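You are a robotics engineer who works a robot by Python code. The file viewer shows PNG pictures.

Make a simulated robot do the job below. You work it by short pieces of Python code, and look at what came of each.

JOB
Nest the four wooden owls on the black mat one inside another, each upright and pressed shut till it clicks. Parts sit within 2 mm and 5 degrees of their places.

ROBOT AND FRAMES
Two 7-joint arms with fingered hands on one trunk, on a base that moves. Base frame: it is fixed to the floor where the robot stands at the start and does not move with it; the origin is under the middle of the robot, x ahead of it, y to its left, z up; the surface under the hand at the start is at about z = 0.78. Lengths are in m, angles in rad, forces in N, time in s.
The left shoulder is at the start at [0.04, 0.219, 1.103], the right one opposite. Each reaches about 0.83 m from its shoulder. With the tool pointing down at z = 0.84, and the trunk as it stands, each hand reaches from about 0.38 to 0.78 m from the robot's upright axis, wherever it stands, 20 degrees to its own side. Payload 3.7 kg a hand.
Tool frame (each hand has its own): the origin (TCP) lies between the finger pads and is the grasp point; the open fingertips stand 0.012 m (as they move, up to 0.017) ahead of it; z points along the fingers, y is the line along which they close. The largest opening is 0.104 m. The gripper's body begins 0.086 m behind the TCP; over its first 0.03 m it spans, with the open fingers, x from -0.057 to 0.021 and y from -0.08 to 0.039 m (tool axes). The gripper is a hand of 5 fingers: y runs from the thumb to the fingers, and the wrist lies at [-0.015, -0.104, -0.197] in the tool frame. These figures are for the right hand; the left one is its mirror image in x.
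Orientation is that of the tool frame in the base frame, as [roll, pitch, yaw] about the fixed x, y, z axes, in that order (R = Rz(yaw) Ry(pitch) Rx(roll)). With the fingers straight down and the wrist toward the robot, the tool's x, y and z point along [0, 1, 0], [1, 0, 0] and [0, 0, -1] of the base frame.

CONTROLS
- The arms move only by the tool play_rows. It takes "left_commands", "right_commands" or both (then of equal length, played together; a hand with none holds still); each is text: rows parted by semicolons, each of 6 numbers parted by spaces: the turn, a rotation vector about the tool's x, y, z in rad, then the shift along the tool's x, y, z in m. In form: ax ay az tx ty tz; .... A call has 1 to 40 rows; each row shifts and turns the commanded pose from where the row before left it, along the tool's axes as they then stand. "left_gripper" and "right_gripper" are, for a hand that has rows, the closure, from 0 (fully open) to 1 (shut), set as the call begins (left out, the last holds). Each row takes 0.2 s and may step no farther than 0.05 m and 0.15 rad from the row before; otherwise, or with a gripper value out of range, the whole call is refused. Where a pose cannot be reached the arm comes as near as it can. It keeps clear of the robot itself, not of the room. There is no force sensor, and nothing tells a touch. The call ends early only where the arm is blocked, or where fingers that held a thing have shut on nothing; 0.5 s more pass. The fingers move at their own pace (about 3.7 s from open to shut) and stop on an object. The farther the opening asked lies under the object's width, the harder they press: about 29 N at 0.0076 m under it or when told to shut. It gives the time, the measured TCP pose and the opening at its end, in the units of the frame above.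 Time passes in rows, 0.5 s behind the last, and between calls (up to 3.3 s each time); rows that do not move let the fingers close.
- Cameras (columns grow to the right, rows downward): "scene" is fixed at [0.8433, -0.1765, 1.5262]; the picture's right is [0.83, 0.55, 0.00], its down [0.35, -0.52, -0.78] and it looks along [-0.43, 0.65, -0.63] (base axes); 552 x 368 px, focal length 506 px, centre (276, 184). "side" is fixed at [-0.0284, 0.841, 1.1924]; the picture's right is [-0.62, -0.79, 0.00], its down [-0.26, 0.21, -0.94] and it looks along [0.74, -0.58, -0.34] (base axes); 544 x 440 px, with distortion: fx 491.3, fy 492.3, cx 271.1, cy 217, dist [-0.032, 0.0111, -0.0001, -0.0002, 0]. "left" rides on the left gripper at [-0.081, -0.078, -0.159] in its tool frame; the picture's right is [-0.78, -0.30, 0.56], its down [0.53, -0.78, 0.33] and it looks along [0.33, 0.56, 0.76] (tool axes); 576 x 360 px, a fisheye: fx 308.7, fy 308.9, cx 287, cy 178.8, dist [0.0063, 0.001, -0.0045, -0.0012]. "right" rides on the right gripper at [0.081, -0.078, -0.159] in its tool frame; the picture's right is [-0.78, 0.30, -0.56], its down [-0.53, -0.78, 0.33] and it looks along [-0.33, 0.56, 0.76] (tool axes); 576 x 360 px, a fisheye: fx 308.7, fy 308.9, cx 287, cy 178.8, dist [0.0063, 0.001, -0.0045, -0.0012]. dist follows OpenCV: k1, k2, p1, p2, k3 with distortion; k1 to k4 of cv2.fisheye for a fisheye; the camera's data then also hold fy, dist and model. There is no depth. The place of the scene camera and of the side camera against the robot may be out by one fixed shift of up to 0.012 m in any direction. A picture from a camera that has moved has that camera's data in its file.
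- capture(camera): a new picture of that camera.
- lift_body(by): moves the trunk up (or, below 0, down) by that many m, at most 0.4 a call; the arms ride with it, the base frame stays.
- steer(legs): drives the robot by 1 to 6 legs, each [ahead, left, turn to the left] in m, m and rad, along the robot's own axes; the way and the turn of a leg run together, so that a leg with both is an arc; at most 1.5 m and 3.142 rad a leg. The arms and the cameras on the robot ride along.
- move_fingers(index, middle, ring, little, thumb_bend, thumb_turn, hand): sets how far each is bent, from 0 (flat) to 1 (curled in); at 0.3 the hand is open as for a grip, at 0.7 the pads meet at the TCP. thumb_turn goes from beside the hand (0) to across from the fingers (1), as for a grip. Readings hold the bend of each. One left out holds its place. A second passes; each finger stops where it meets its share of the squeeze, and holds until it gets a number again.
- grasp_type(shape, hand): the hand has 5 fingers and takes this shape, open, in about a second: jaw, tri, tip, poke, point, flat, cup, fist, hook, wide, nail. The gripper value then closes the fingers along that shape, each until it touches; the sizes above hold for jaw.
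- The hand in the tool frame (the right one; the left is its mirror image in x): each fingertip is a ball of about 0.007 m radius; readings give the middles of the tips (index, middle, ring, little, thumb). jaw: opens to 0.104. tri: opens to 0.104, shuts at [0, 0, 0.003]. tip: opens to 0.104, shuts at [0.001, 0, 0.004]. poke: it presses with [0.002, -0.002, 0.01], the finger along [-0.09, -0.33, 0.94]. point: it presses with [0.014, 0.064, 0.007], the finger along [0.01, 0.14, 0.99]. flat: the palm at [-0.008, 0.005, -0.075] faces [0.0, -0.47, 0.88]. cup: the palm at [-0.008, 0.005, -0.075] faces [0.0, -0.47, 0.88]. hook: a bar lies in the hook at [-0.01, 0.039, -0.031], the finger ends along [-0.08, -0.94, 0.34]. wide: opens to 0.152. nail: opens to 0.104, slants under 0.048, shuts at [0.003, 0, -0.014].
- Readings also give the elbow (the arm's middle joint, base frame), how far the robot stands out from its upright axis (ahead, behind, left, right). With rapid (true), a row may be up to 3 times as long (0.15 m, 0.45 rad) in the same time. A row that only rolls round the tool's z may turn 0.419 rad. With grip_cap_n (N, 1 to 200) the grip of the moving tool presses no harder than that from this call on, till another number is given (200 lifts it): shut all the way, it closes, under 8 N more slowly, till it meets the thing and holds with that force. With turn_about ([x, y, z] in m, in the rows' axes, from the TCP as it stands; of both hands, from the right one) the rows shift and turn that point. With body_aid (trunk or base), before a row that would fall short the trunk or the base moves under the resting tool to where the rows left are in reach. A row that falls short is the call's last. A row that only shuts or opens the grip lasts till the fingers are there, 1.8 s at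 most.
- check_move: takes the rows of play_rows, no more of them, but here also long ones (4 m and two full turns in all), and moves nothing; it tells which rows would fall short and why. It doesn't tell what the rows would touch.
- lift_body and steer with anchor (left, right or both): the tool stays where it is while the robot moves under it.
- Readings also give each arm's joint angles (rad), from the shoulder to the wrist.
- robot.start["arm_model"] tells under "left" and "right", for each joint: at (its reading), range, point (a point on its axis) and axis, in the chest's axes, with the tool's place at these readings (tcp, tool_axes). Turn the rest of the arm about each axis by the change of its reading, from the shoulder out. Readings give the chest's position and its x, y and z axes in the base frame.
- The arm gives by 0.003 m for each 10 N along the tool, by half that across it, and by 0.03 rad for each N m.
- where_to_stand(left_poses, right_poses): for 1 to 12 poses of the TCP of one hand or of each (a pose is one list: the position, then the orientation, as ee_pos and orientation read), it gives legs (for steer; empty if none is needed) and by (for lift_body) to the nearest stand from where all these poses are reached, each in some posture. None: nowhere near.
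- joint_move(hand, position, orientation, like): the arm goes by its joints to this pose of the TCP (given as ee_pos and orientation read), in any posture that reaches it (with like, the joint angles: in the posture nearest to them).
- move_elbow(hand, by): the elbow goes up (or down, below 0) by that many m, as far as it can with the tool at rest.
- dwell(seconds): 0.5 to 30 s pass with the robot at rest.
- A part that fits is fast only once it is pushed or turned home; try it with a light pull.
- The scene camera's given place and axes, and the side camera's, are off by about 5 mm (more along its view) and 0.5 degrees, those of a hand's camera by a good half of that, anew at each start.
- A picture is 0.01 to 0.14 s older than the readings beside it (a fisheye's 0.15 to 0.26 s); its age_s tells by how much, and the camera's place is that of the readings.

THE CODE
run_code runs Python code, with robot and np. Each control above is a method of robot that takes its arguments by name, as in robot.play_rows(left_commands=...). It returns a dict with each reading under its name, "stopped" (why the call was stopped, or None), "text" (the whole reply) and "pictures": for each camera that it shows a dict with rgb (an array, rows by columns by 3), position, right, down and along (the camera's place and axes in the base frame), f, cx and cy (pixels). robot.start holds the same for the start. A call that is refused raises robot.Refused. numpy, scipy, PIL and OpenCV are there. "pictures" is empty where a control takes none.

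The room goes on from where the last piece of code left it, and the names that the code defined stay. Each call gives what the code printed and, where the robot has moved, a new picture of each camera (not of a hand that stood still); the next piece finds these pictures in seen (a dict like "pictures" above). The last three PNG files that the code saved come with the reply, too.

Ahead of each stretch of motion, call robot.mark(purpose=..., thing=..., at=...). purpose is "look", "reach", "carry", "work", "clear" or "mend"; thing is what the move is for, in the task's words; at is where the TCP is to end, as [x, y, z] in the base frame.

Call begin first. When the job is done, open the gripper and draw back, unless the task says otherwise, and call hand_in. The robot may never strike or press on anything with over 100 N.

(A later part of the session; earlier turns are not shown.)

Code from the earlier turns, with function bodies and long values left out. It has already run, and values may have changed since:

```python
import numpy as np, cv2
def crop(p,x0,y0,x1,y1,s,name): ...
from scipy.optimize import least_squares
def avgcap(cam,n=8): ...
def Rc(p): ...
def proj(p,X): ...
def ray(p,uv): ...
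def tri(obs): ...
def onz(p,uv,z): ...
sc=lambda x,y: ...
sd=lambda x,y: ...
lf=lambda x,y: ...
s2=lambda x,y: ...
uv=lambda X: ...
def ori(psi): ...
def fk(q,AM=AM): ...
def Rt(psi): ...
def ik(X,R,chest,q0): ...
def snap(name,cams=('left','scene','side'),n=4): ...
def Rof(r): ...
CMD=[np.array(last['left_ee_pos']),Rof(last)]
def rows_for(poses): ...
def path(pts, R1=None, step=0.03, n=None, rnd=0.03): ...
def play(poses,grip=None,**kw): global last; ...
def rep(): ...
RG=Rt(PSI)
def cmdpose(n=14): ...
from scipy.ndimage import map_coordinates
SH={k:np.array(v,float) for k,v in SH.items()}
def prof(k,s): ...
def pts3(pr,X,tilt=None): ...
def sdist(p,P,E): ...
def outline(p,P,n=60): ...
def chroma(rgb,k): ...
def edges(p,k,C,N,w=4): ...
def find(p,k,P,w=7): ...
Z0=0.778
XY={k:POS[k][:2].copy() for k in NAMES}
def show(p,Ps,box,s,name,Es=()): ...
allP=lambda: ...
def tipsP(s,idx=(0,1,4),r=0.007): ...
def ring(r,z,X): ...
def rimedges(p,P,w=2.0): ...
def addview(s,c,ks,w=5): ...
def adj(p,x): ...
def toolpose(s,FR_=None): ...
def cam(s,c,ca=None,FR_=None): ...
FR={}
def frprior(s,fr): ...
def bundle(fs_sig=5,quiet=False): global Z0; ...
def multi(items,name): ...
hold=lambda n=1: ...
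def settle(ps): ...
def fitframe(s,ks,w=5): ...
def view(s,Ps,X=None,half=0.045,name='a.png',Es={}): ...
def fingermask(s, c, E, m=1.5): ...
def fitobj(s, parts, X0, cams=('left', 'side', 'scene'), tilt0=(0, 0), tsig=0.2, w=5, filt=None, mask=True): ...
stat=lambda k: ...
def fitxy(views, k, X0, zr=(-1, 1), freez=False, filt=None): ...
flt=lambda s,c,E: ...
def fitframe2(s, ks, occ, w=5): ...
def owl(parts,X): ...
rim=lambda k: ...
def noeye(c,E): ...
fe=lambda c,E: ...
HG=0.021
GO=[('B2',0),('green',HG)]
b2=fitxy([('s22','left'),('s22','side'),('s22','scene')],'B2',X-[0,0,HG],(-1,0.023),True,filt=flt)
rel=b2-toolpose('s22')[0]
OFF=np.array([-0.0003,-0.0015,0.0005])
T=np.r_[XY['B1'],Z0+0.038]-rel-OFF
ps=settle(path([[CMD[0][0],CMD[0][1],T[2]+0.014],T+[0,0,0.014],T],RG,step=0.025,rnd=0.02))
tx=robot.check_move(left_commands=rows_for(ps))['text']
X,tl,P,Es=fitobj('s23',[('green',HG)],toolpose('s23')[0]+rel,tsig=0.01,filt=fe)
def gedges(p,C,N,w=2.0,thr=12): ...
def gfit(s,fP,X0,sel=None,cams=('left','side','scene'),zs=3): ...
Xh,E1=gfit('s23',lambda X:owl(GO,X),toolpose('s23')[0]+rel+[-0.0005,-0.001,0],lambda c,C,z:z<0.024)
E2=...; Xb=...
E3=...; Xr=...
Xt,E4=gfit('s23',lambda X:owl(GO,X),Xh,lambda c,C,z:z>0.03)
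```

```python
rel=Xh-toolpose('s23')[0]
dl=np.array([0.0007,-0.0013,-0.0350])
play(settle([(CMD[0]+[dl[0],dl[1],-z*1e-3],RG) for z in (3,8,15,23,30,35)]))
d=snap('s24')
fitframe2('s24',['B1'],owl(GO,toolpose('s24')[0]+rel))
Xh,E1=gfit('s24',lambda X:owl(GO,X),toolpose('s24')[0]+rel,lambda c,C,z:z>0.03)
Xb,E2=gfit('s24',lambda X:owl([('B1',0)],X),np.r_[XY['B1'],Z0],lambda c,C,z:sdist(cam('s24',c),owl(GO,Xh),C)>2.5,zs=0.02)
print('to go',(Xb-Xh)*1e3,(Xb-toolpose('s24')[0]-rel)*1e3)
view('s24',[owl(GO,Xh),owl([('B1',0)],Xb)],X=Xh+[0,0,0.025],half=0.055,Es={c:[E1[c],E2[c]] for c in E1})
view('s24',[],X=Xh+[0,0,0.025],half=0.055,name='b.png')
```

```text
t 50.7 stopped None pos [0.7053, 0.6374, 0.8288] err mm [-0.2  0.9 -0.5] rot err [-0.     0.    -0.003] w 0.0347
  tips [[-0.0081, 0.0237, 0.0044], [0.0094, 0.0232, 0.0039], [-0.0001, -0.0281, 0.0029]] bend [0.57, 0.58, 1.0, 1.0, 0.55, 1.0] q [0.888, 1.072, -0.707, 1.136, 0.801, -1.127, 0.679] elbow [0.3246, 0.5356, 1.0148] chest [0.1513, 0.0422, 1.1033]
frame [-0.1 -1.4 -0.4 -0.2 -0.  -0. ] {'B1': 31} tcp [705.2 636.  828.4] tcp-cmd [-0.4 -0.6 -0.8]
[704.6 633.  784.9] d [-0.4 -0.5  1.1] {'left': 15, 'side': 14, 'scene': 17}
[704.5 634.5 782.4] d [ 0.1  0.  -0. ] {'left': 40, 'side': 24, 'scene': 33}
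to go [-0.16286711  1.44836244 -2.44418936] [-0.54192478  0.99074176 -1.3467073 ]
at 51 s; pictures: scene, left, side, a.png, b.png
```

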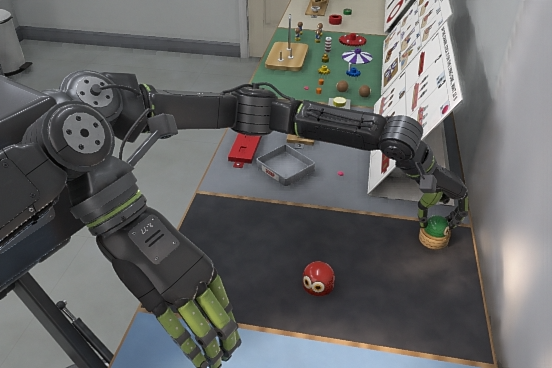

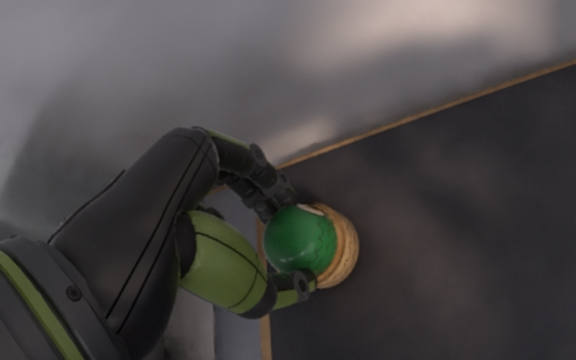

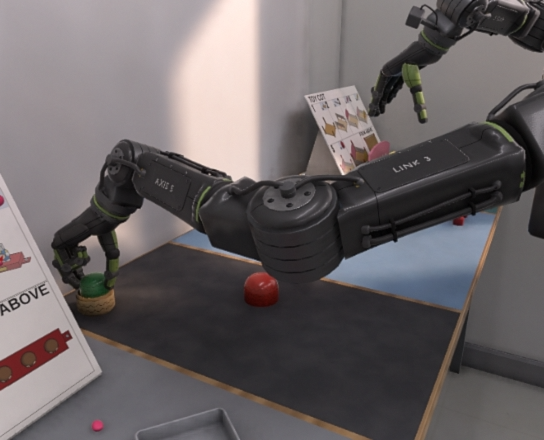

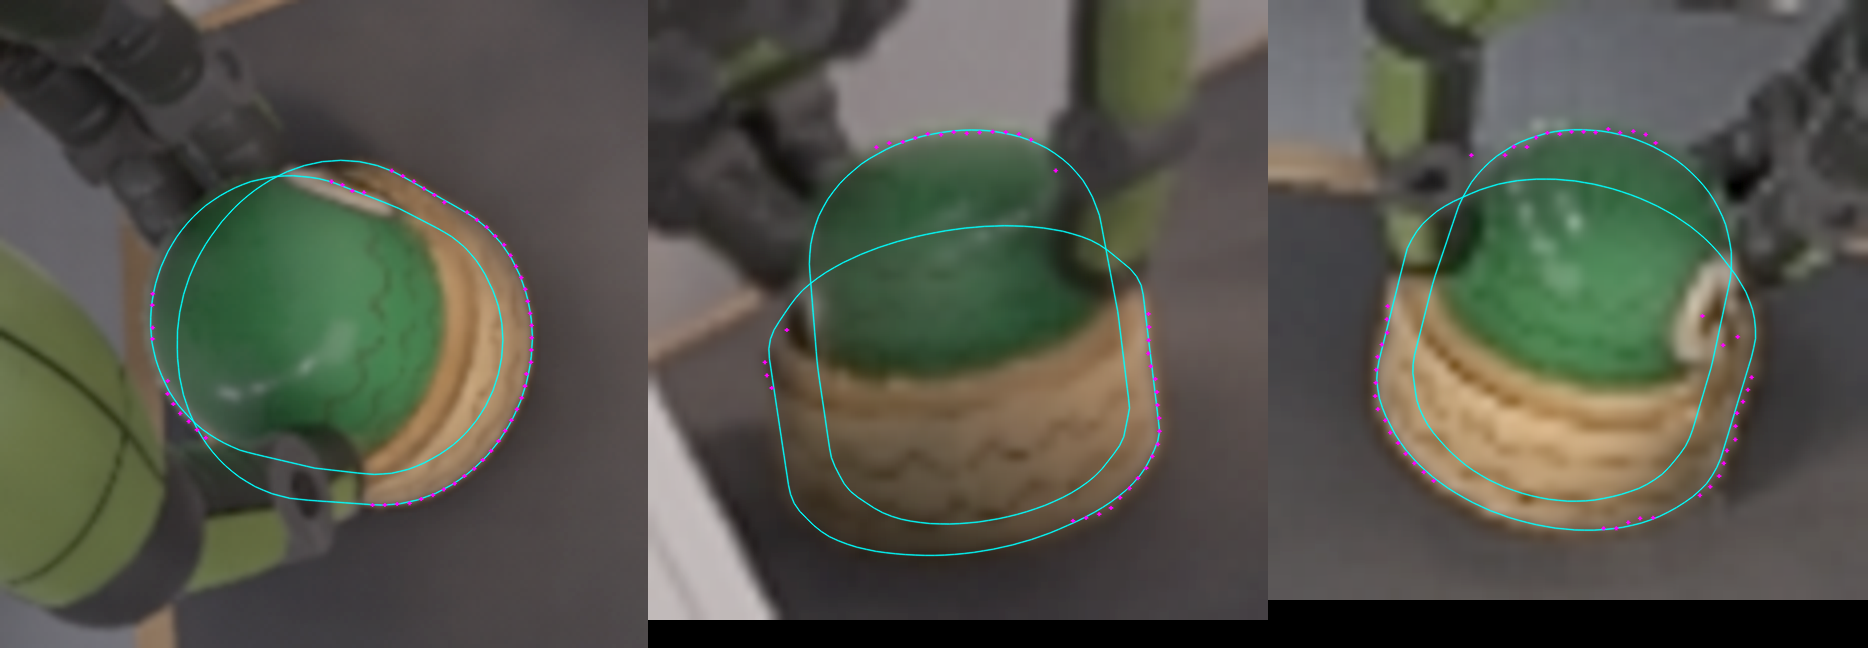

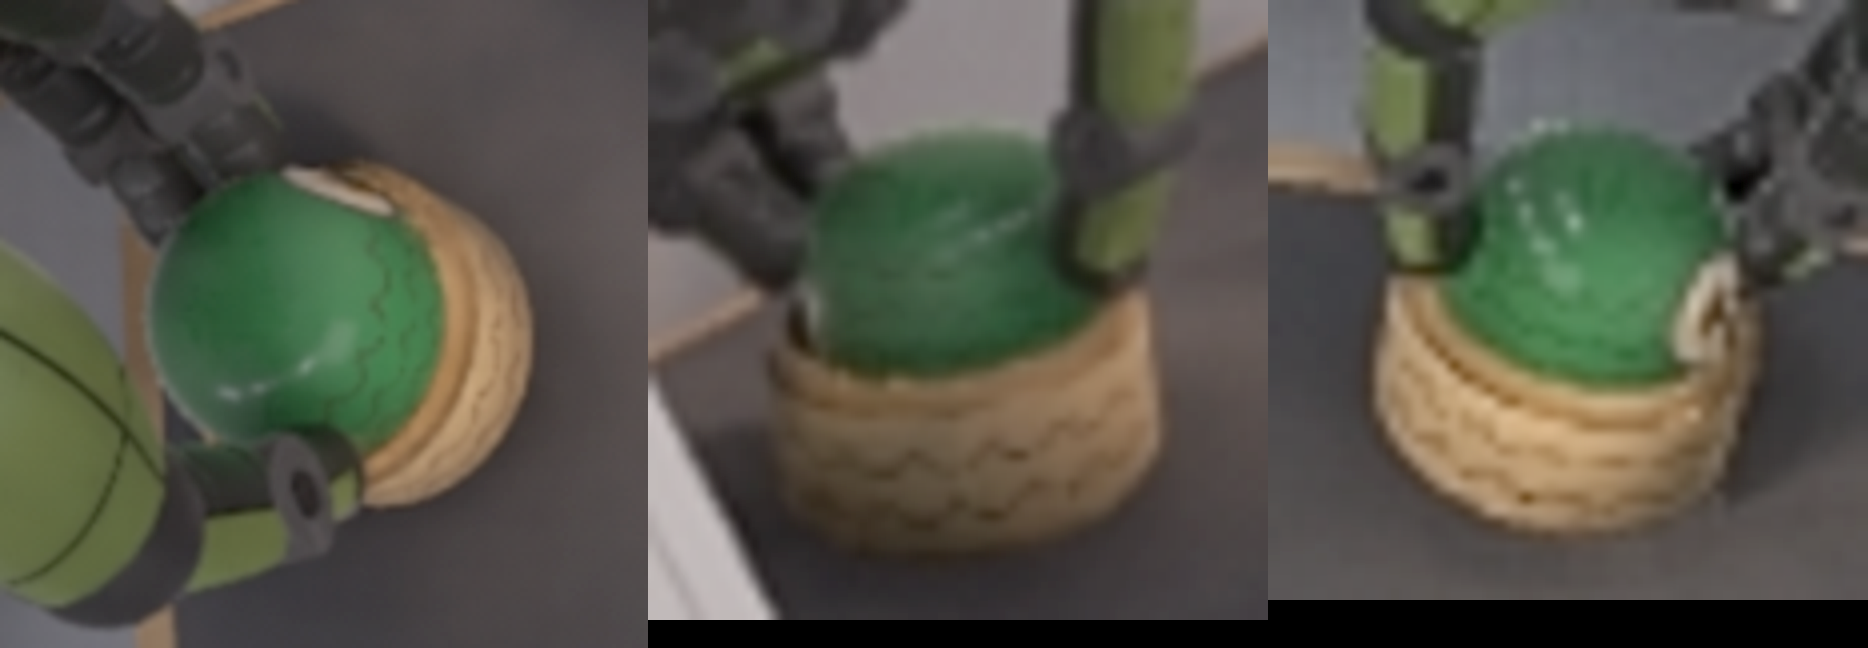

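```python
play([(CMD[0]+[0.0,0.0006,0.0],RG)])
robot.mark(purpose="clear",thing="shut green owl",at=[float(CMD[0][0]),float(CMD[0][1]),0.878])
play(hold(),grip=0.53)
G=np.r_[XY['red'],Z0+0.0235]-np.array([0.0008,-0.0015,0.0005])
robot.mark(purpose="reach",thing="red owl's top",at=[float(v) for v in G])
ps=settle(path([CMD[0]+[0,0,0.052],[G[0],G[1],0.875],G+[0,0,0.028]],RG,step=0.038,rnd=0.024))
tx=robot.check_move(left_commands=rows_for(ps))['text']; assert tx.startswith('every row'),tx
play(ps,grip=0.28)
d=snap('s25'); fitframe('s25',['red'])
print('to go',(np.r_[XY['red'],Z0+0.0235]-toolpose('s25')[0])*1e3)
Xh,E1=gfit('s25',lambda X:owl(GO,X),np.r_[XY['B1'],Z0+0.0035],lambda c,C,z:z>0.033,cams=('side','scene'))
Xb,E2=gfit('s25',lambda X:owl([('B1',0)],X),np.r_[XY['B1'],Z0],lambda c,C,z:sdist(cam('s25',c),owl(GO,Xh),C)>2.5,zs=0.02,cams=('side','scene'))
view('s25',[stat('red')]+tipsP('s25'),half=0.065)
view('s25',[owl(GO,Xh),owl([('B1',0)],Xb)],X=Xh+[0,0,0.025],half=0.05,name='b.png',Es={c:[E1[c],E2[c]] for c in E1})
```

```text
t 50.9 stopped None pos [0.7054, 0.6374, 0.8288] err mm [-0.1  0.3 -0.5] rot err [-0.     0.    -0.003] w 0.0347
  tips [[-0.0081, 0.0237, 0.0044], [0.0094, 0.0232, 0.0039], [-0.0001, -0.0281, 0.0029]] bend [0.57, 0.58, 1.0, 1.0, 0.55, 1.0] q [0.89, 1.072, -0.707, 1.134, 0.801, -1.127, 0.677] elbow [0.3246, 0.5356, 1.0148] chest [0.1514, 0.0423, 1.1033]
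t 52.2 stopped None pos [0.7055, 0.6358, 0.8285] err mm [-0.  -1.3 -0.8] rot err [-0.     0.    -0.003] w 0.0491
  tips [[-0.0082, 0.0313, 0.0042], [0.0091, 0.0324, 0.0041], [0.0006, -0.0334, 0.0034]] bend [0.51, 0.51, 0.97, 0.97, 0.52, 1.0] q [0.888, 1.072, -0.707, 1.136, 0.801, -1.126, 0.679] elbow [0.3254, 0.5315, 1.0101] chest [0.1516, 0.0424, 1.1032]
t 55.1 stopped None pos [0.5624, 0.4045, 0.8344] err mm [-1.4  0.5  1. ] rot err [-0.001 -0.002  0.   ] w 0.0758
  tips [[-0.0075, 0.0437, 0.0036], [0.0075, 0.0442, 0.0042], [0.0001, -0.0447, 0.0024]] bend [0.42, 0.41, 0.95, 0.96, 0.41, 0.99] q [0.674, 1.258, -0.826, 2.236, 0.653, -1.607, 1.538] elbow [0.268, 0.5557, 1.0232] chest [0.1516, 0.0434, 1.1024]
frame [0.6 0.5 1.6 0.6 0.1 0.1] tcp [563. 405. 836.] tcp-cmd [-0.8  1.   2.6]
to go [  1.64567248  -2.48393695 -30.05066894]
[705.8 632.9 784.7] d [ 1.5 -1.5 -1.2] {'side': 39, 'scene': 21}
[704.9 634.  782.4] d [ 0.5 -0.5 -0. ] {'side': 16, 'scene': 31}
at 55 s; pictures: scene, left, side, a.png, b.png
```

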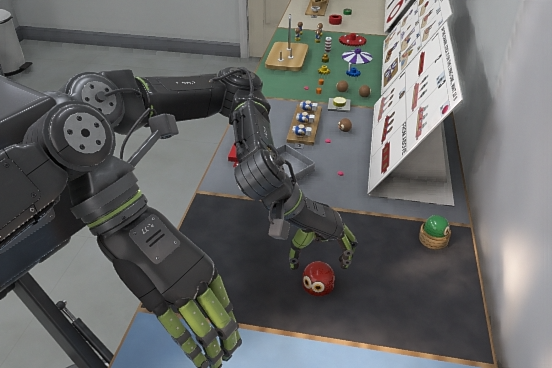

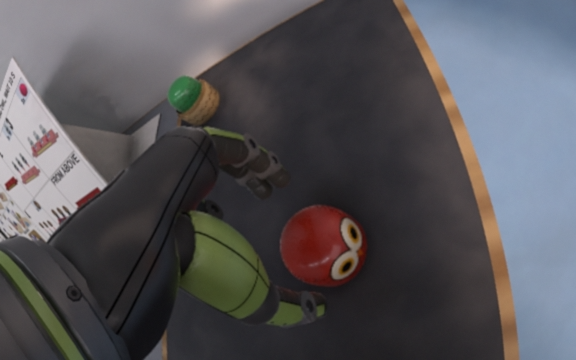

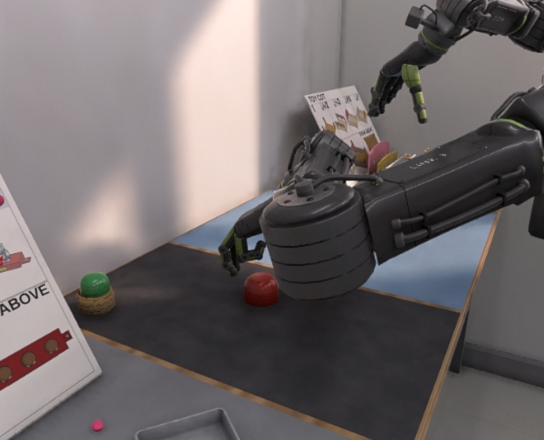

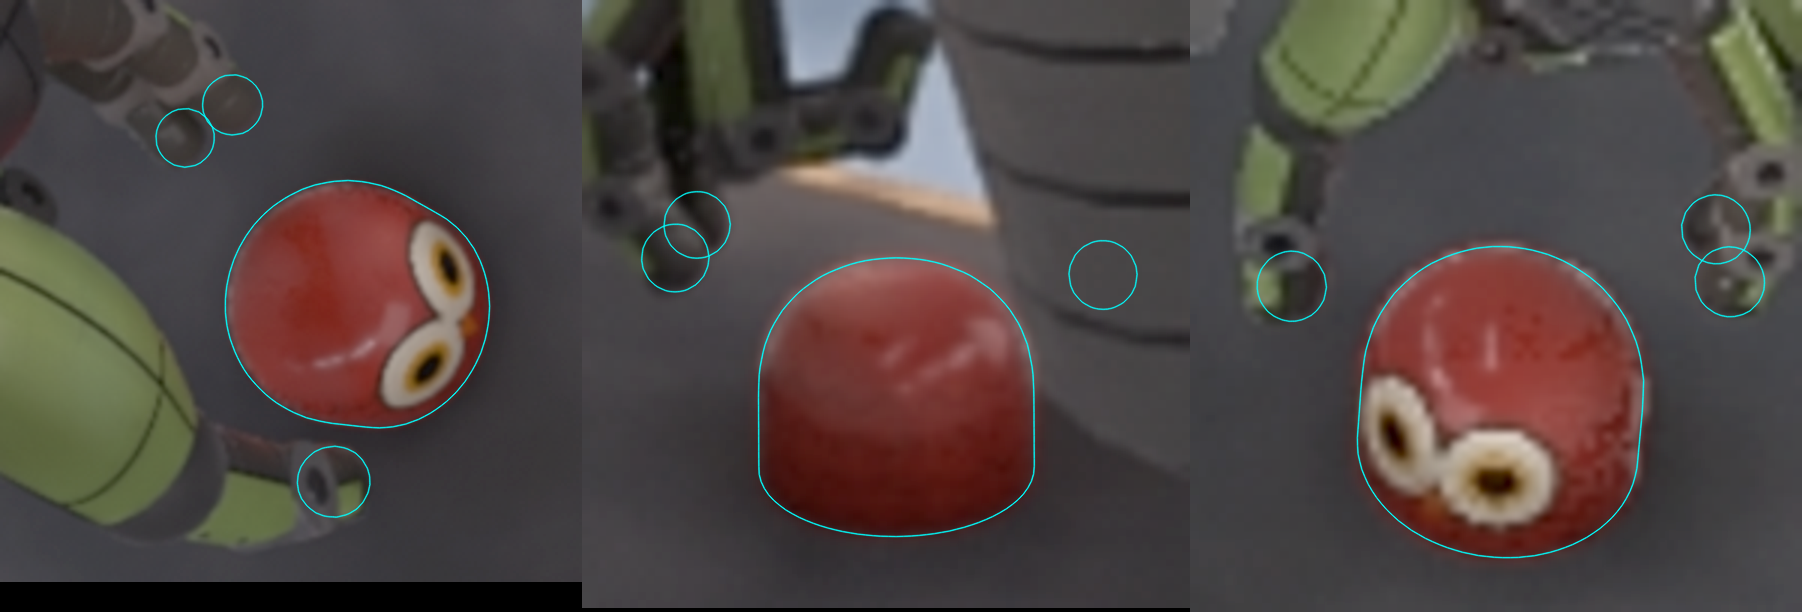

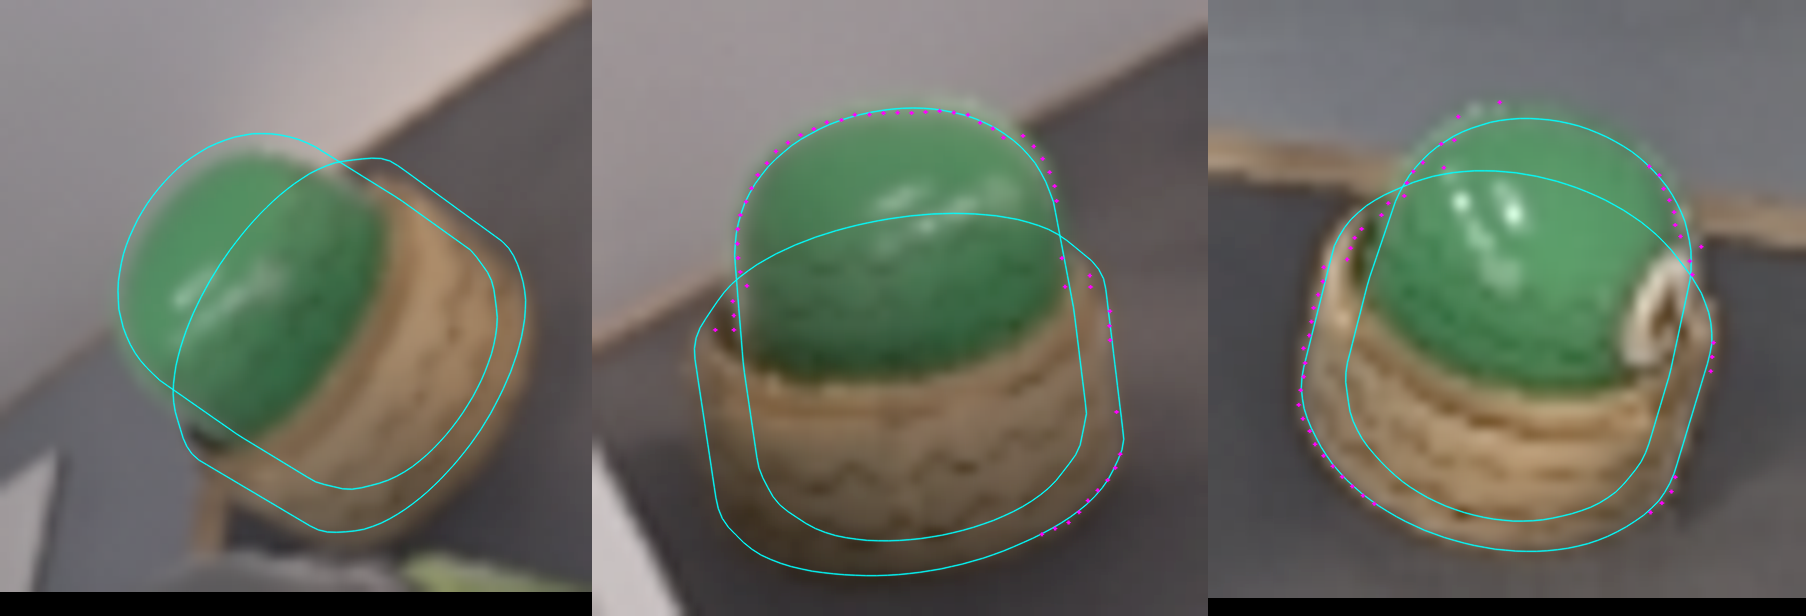

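```python
d=snap('s25',n=8)
fitframe2('s25',['red','B1'],owl([('green',HG)],np.r_[XY['B1'],Z0+0.004]))
print('to go',(np.r_[XY['red'],Z0+0.0235]-toolpose('s25')[0])*1e3)
vs=[('s25',c) for c in ('left','side','scene')]
b1=fitxy(vs,'B1',np.r_[XY['B1'],Z0],(-1,0.030))
gr=fitxy(vs,'green',np.r_[XY['B1'],Z0+0.0038+HG],(0.012,1),True)
view('s25',[pts3(prof('B1',SH['B1']),b1),pts3(prof('green',SH['green']),gr),rim('B1')],X=np.r_[XY['B1'],Z0+0.03],half=0.045)
view('s25',[],X=np.r_[XY['B1'],Z0+0.03],half=0.045,name='b.png')
```

```text
frame [ 0.7  0.3  2.3  1.3 -0.4 -0.7] {'red': 60, 'B1': 32} tcp [563.1 404.8 836.7] tcp-cmd [-0.7  0.8  3.2]
to go [  1.5383247   -2.28737941 -30.74188493]
B1 [('s25', 'left'), ('s25', 'side'), ('s25', 'scene')] [704.3 634.5 782.4] d [-0.1  0.1 -0. ] [49, 43, 58]
green [('s25', 'left'), ('s25', 'side'), ('s25', 'scene')] [704.4 633.1 805.7] d [-0.  -1.4 -1.5] [49, 44, 46]
at 55 s; pictures: a.png, b.png
```

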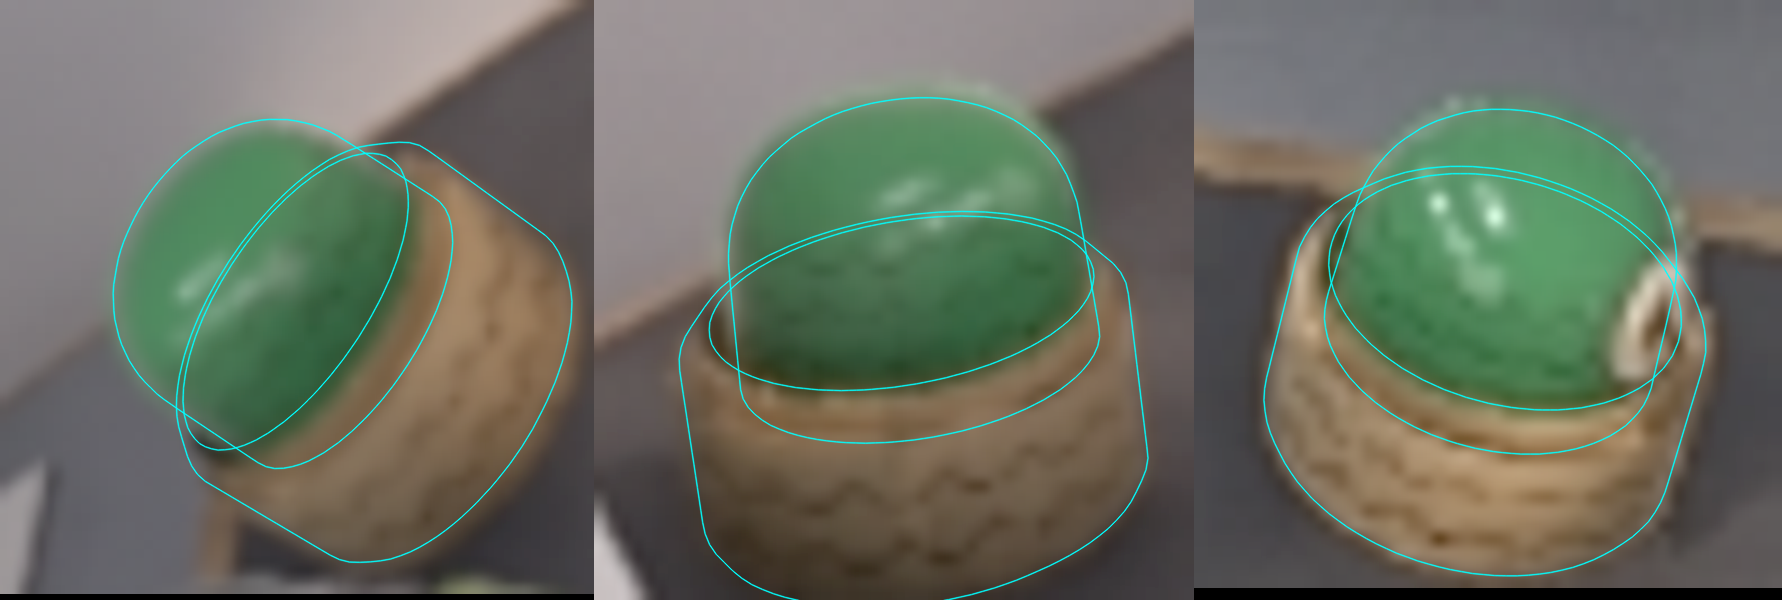

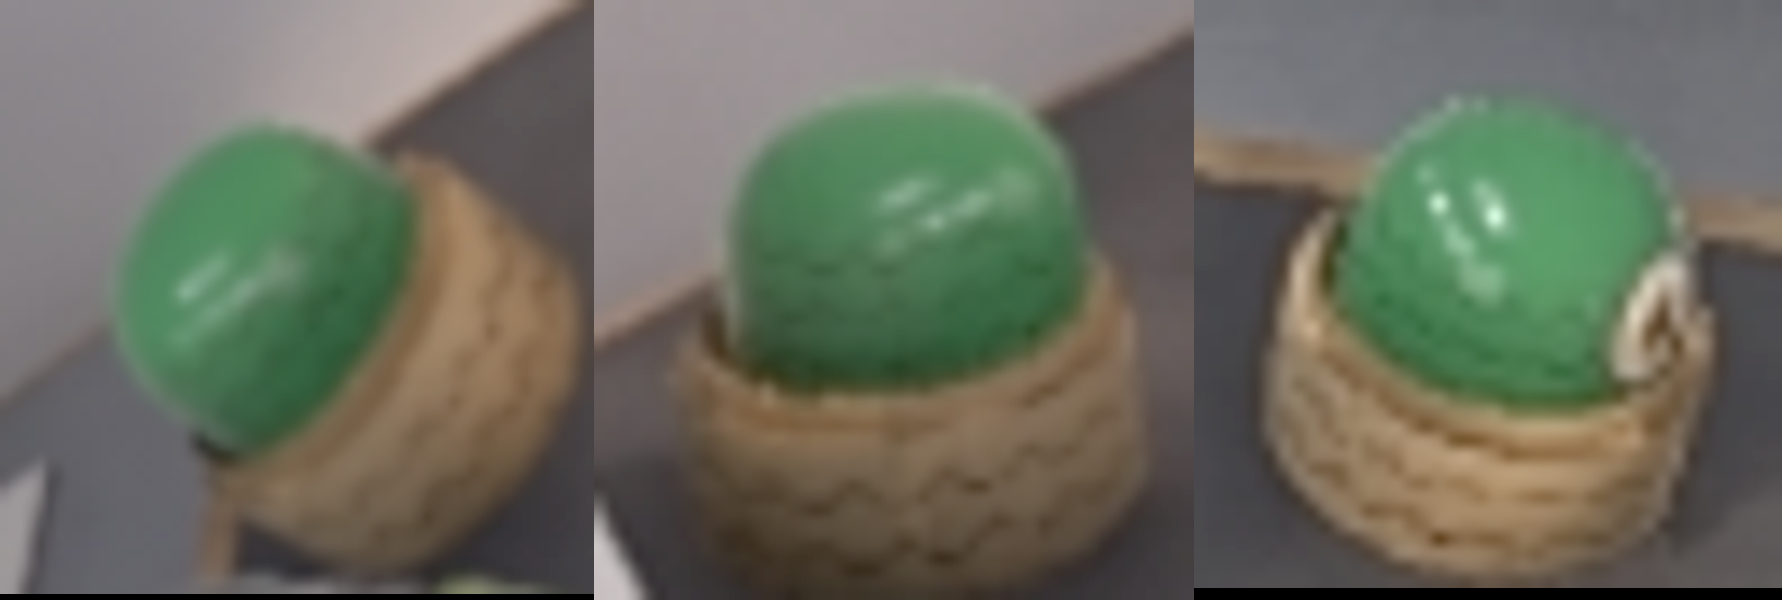

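```python
play(path([CMD[0]+[0.0016,-0.0016,-0.0305]],RG,n=4))
play(hold(),grip=1.0,grip_cap_n=18)
d=snap('s26'); fitframe2('s26',['B1'],owl([('green',HG)],np.r_[XY['B1'],Z0+0.004]))
X,tl,P,Es=fitobj('s26',[('red',0)],np.r_[XY['red'],Z0],tsig=0.04)
rel=X-toolpose('s26')[0]; print('rel',rel*1e3)
view('s26',[P]+tipsP('s26'),half=0.055,Es=Es)
```

```text
t 56.2 stopped None pos [0.5662, 0.4012, 0.8011] err mm [ 0.8 -1.2 -1.8] rot err [-0.003 -0.    -0.003] w 0.0758
  tips [[-0.0075, 0.0437, 0.0036], [0.0075, 0.0442, 0.0042], [0.0001, -0.0447, 0.0024]] bend [0.42, 0.41, 0.95, 0.96, 0.41, 0.99] q [0.618, 1.222, -0.864, 2.192, 0.569, -1.555, 1.562] elbow [0.2741, 0.5541, 1.0097] chest [0.1516, 0.0433, 1.1024]
t 58.1 stopped None pos [0.5661, 0.4013, 0.8013] err mm [ 0.7 -1.1 -1.6] rot err [-0.003 -0.    -0.003] w 0.0475
  tips [[-0.0088, 0.0278, 0.0043], [0.0087, 0.0304, 0.0039], [-0.0005, -0.0359, 0.0027]] bend [0.53, 0.53, 0.99, 1.0, 0.5, 1.0] q [0.618, 1.222, -0.864, 2.192, 0.569, -1.555, 1.562] elbow [0.2741, 0.5541, 1.0097] chest [0.1516, 0.0433, 1.1024]
frame [ 0.7  0.   1.4  1.5 -0.6 -0. ] {'B1': 35} tcp [566.8 401.3 802.7] tcp-cmd [ 1.3 -1.1 -0.2]
['red'] base [563.1 401.7 782.4] over mat -0.0 tilt deg [-0.1 -0.4] sig [0.23 0.35 0.26] [1.2 1. ] {'left': 39, 'side': 64, 'scene': 60} cost 15.1
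rel [ -3.70311063   0.3989048  -20.25459236]
at 58 s; pictures: scene, left, side, a.png
```

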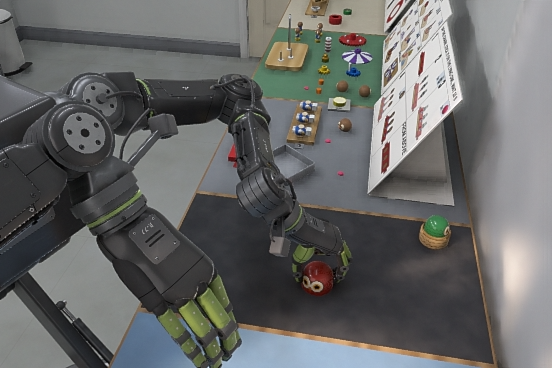

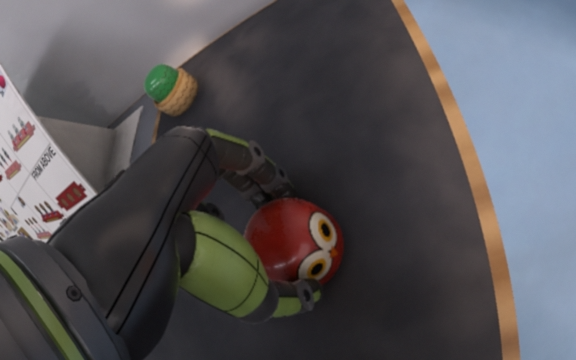

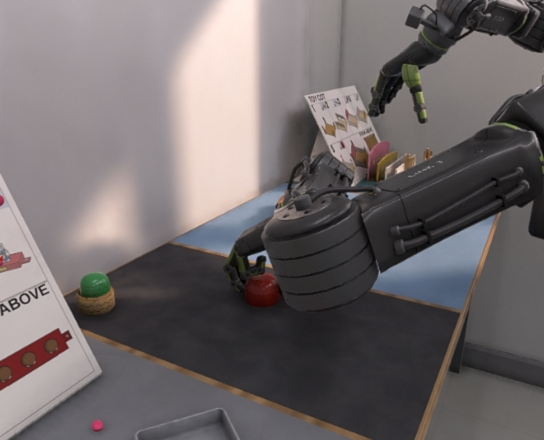

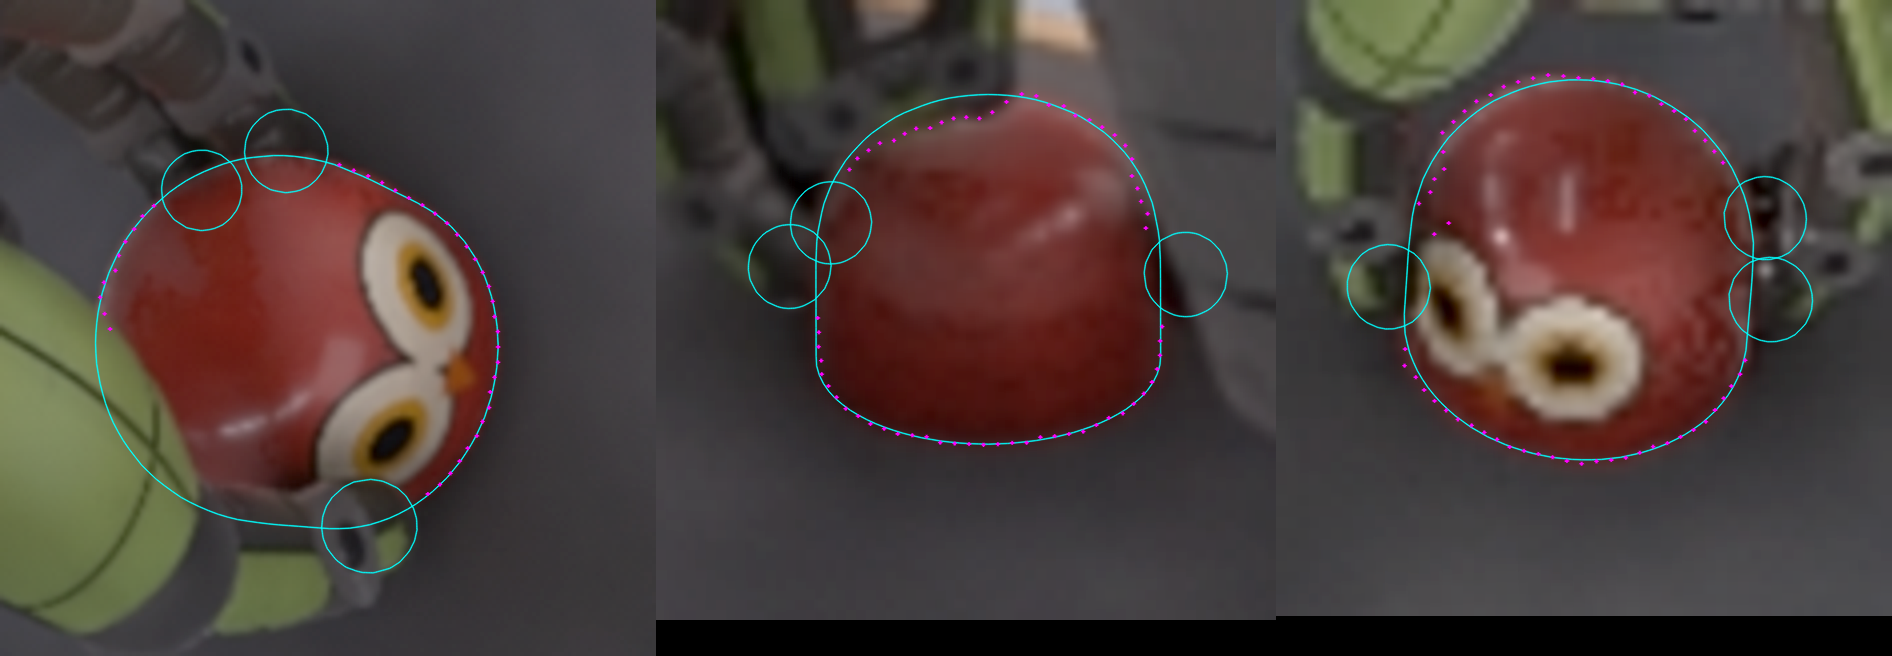

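```python
OFF=np.array([-0.0003,-0.0005,0.0003])
T=np.r_[XY['B1'],Z0+0.065]-rel-OFF
robot.mark(purpose="carry",thing="red owl's top",at=[float(T[0]),float(T[1]),float(T[2]-0.032)])
mid=0.65*CMD[0]+0.35*T
ps=settle(path([CMD[0]+[0,0,0.04],[mid[0],mid[1],T[2]+0.018],T+[0,0,0.018],T],RG,step=0.032,rnd=0.04))
tx=robot.check_move(left_commands=rows_for(ps))['text']; assert tx.startswith('every row'),tx
play(ps)
d=snap('s27',n=8)
fitframe2('s27',['B1'],np.vstack([owl([('red',0)],toolpose('s27')[0]+rel),owl([('green',0)],gr)]))
X,tl,P,Es=fitobj('s27',[('red',0)],toolpose('s27')[0]+rel,tsig=0.04)
print('to go',(np.r_[XY['B1'],Z0]-X)*1e3,'by rel',(np.r_[XY['B1'],Z0]-toolpose('s27')[0]-rel)*1e3)
view('s27',[P,stat('B1')],X=X-[0,0,0.010],half=0.075,Es=Es)
ta,Ra=toolpose('s26');tb,Rb=toolpose('s27'); Pa=owl([('red',0)],ta+rel)
multi([(cam('s26','left'),[Pa],(230,175,365,320),5),(cam('s27','left'),[(Pa-ta)@Ra@Rb.T+tb],(230,175,365,320),5)],'b.png')
```

```text
t 61.3 stopped None pos [0.7086, 0.6337, 0.868] err mm [ 0.2 -0.8  0.6] rot err [-0.003  0.001 -0.003] w 0.0474
  tips [[-0.0088, 0.0278, 0.0043], [0.0087, 0.0304, 0.0039], [-0.0005, -0.0359, 0.0027]] bend [0.54, 0.53, 1.0, 1.0, 0.5, 1.0] q [0.974, 1.086, -0.721, 1.162, 0.819, -1.211, 0.661] elbow [0.3252, 0.5345, 1.0258] chest [0.1517, 0.044, 1.1032]
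frame [-1.3 -0.2 -0.1  0.6  0.5  0.1] {'B1': 27} tcp [707.3 633.5 867.9] tcp-cmd [-1.1 -1.   0.5]
['red'] base [703.4 635.  845.7] over mat 63.2 tilt deg [2.  1.7] sig [0.28 0.34 0.3 ] [1.2 0.9] {'left': 42, 'side': 63, 'scene': 59} cost 22.5
to go [  0.99622393  -0.55512032 -63.21694839] by rel [  0.77369069   0.51217618 -65.16841787]
at 61 s; pictures: scene, left, side, a.png, b.png
```

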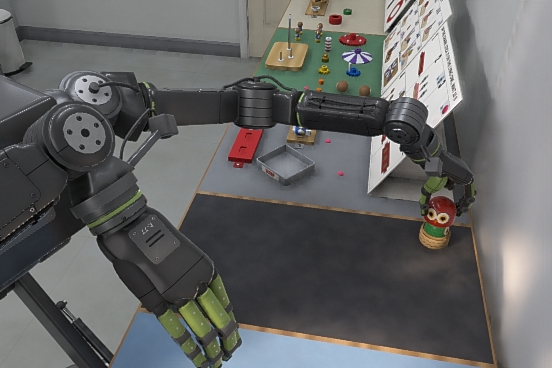

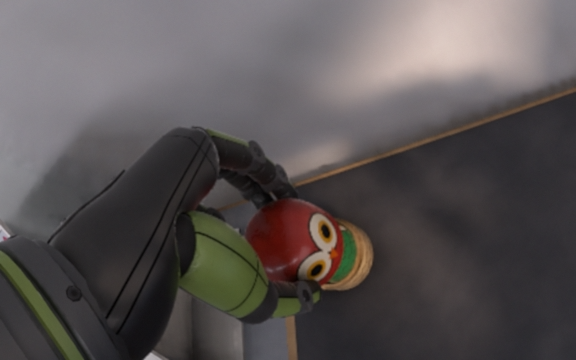

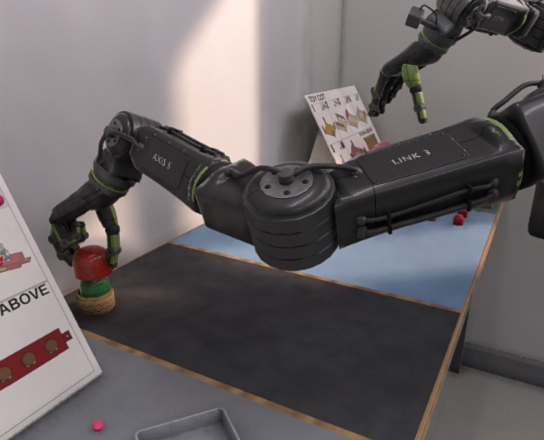

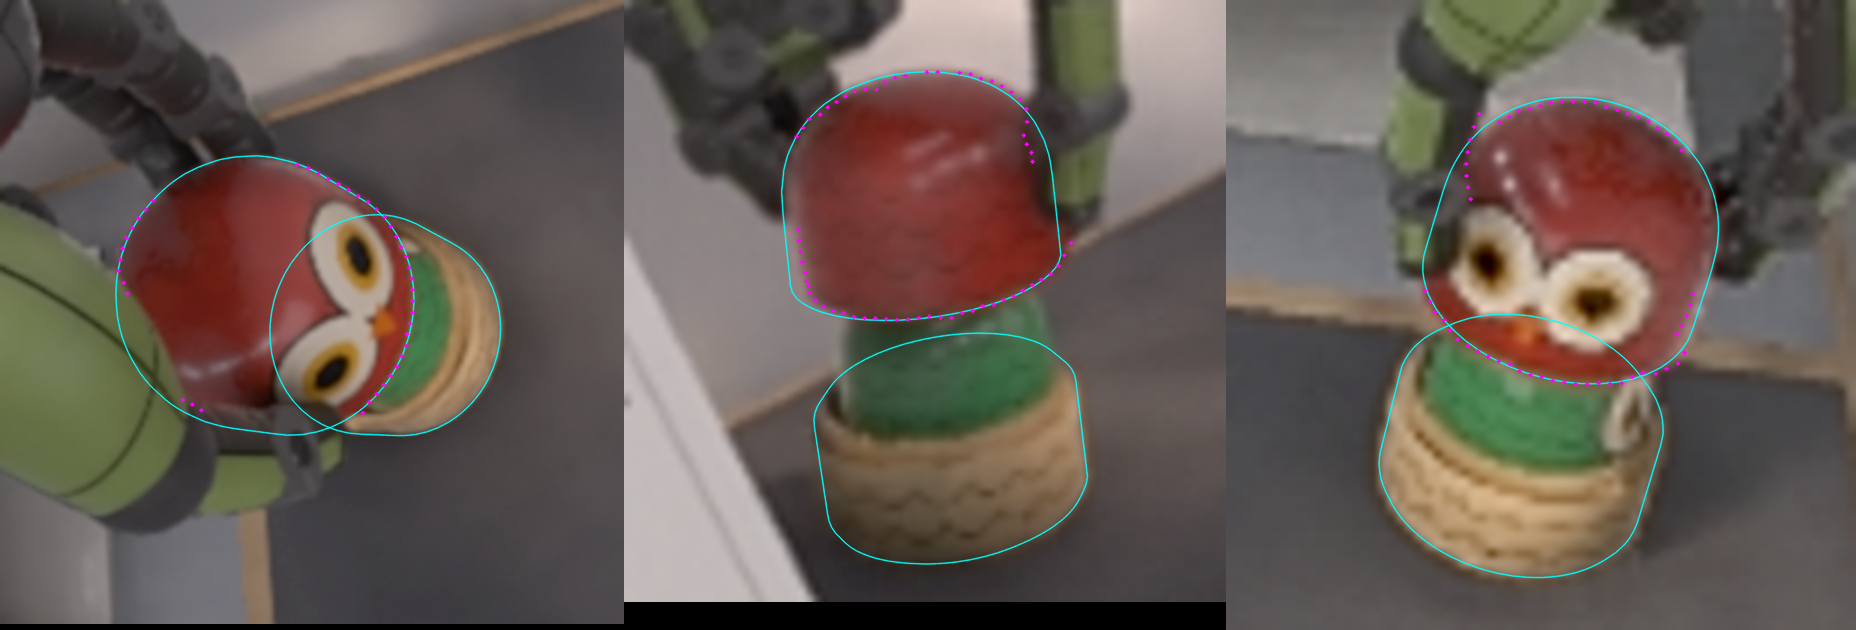

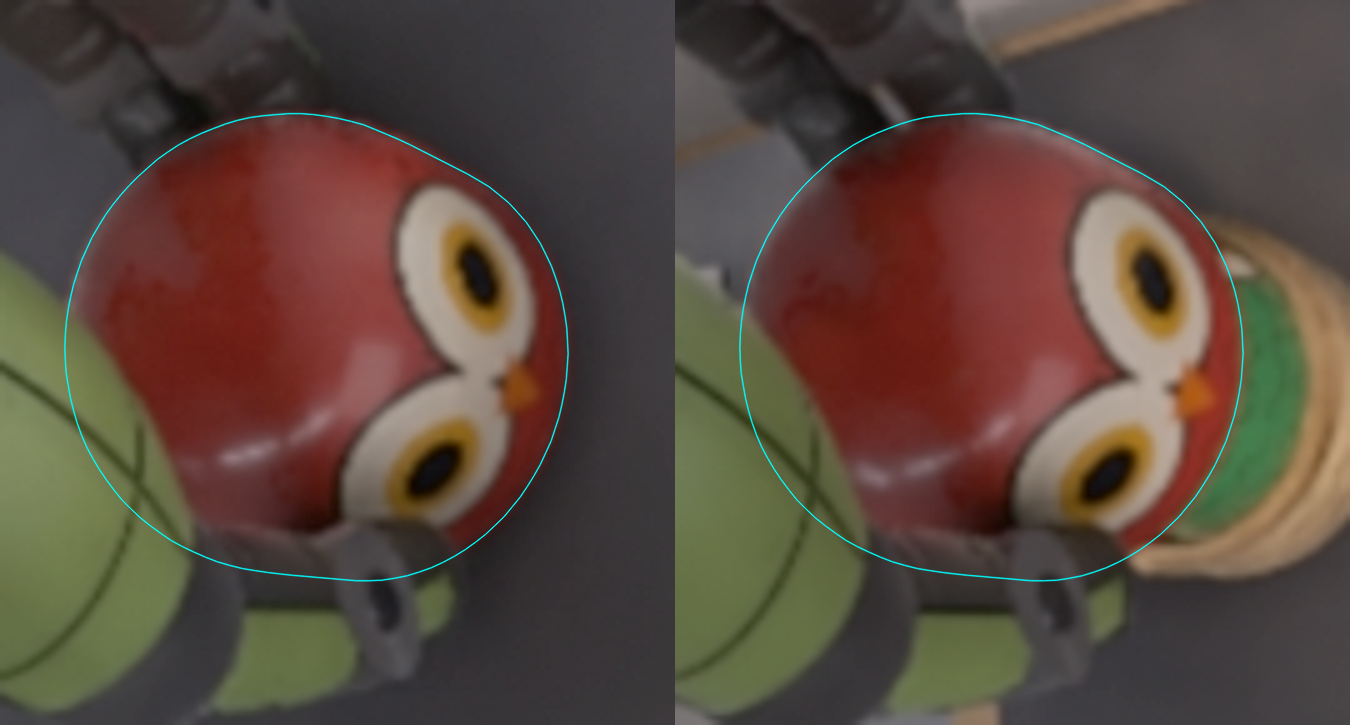

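```python
rel=X-toolpose('s27')[0]
dl=np.array([0.0009,0.0003,-0.0272])
play(settle(path([CMD[0]+[dl[0],dl[1],-0.007],CMD[0]+dl],RG,n=5)))
d=snap('s28',n=6)
fitframe2('s28',['B1'],owl([('red',0)],toolpose('s28')[0]+rel))
X,tl,P,Es=fitobj('s28',[('red',0)],toolpose('s28')[0]+rel,tsig=0.02)
print('to go',(np.r_[XY['B1'],Z0]-X)*1e3,'by rel',(np.r_[XY['B1'],Z0]-toolpose('s28')[0]-rel)*1e3)
Xh,E1=gfit('s28',lambda X:owl([('red',0)],X),X,lambda c,C,z:z<0.015)
Xb,E2=gfit('s28',lambda X:owl([('B1',0)],X),np.r_[XY['B1'],Z0],lambda c,C,z:sdist(cam('s28',c),P,C)>2.5,zs=0.02)
print((Xb-Xh)*1e3)
view('s28',[P,stat('B1')],X=X,half=0.06,Es=Es)
view('s28',[],X=X,half=0.06,name='b.png')
```

```text
t 63.0 stopped None pos [0.7102, 0.6325, 0.8407] err mm [ 0.9 -2.3  0.5] rot err [-0.003 -0.    -0.003] w 0.0474
  tips [[-0.0088, 0.0278, 0.0043], [0.0087, 0.0304, 0.0039], [-0.0005, -0.0359, 0.0027]] bend [0.54, 0.53, 1.0, 1.0, 0.5, 1.0] q [0.929, 1.068, -0.726, 1.134, 0.805, -1.148, 0.675] elbow [0.3287, 0.5325, 1.0169] chest [0.1516, 0.0439, 1.1032]
frame [-0.2  0.1  0.1  0.1 -0.1 -0.1] {'B1': 20} tcp [710.  632.6 840.8] tcp-cmd [ 0.7 -2.2  0.6]
['red'] base [706.1 634.3 818. ] over mat 35.6 tilt deg [0.  1.2] sig [0.21 0.28 0.31] [0.9 0.7] {'left': 40, 'side': 66, 'scene': 60} cost 21.4
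to go [ -1.77353349   0.17685353 -35.60072023] by rel [ -1.67534916   0.38155627 -36.1445792 ]
[705.6 635.4 816.3] d [-0.5  1.1 -1.7] {'left': 11, 'side': 33, 'scene': 31}
[704.4 634.4 782.4] d [ 0.  -0.1 -0. ] {'left': 29, 'side': 20, 'scene': 43}
[ -1.26417738  -1.03057517 -33.88273549]
at 63 s; pictures: scene, left, side, a.png, b.png
```

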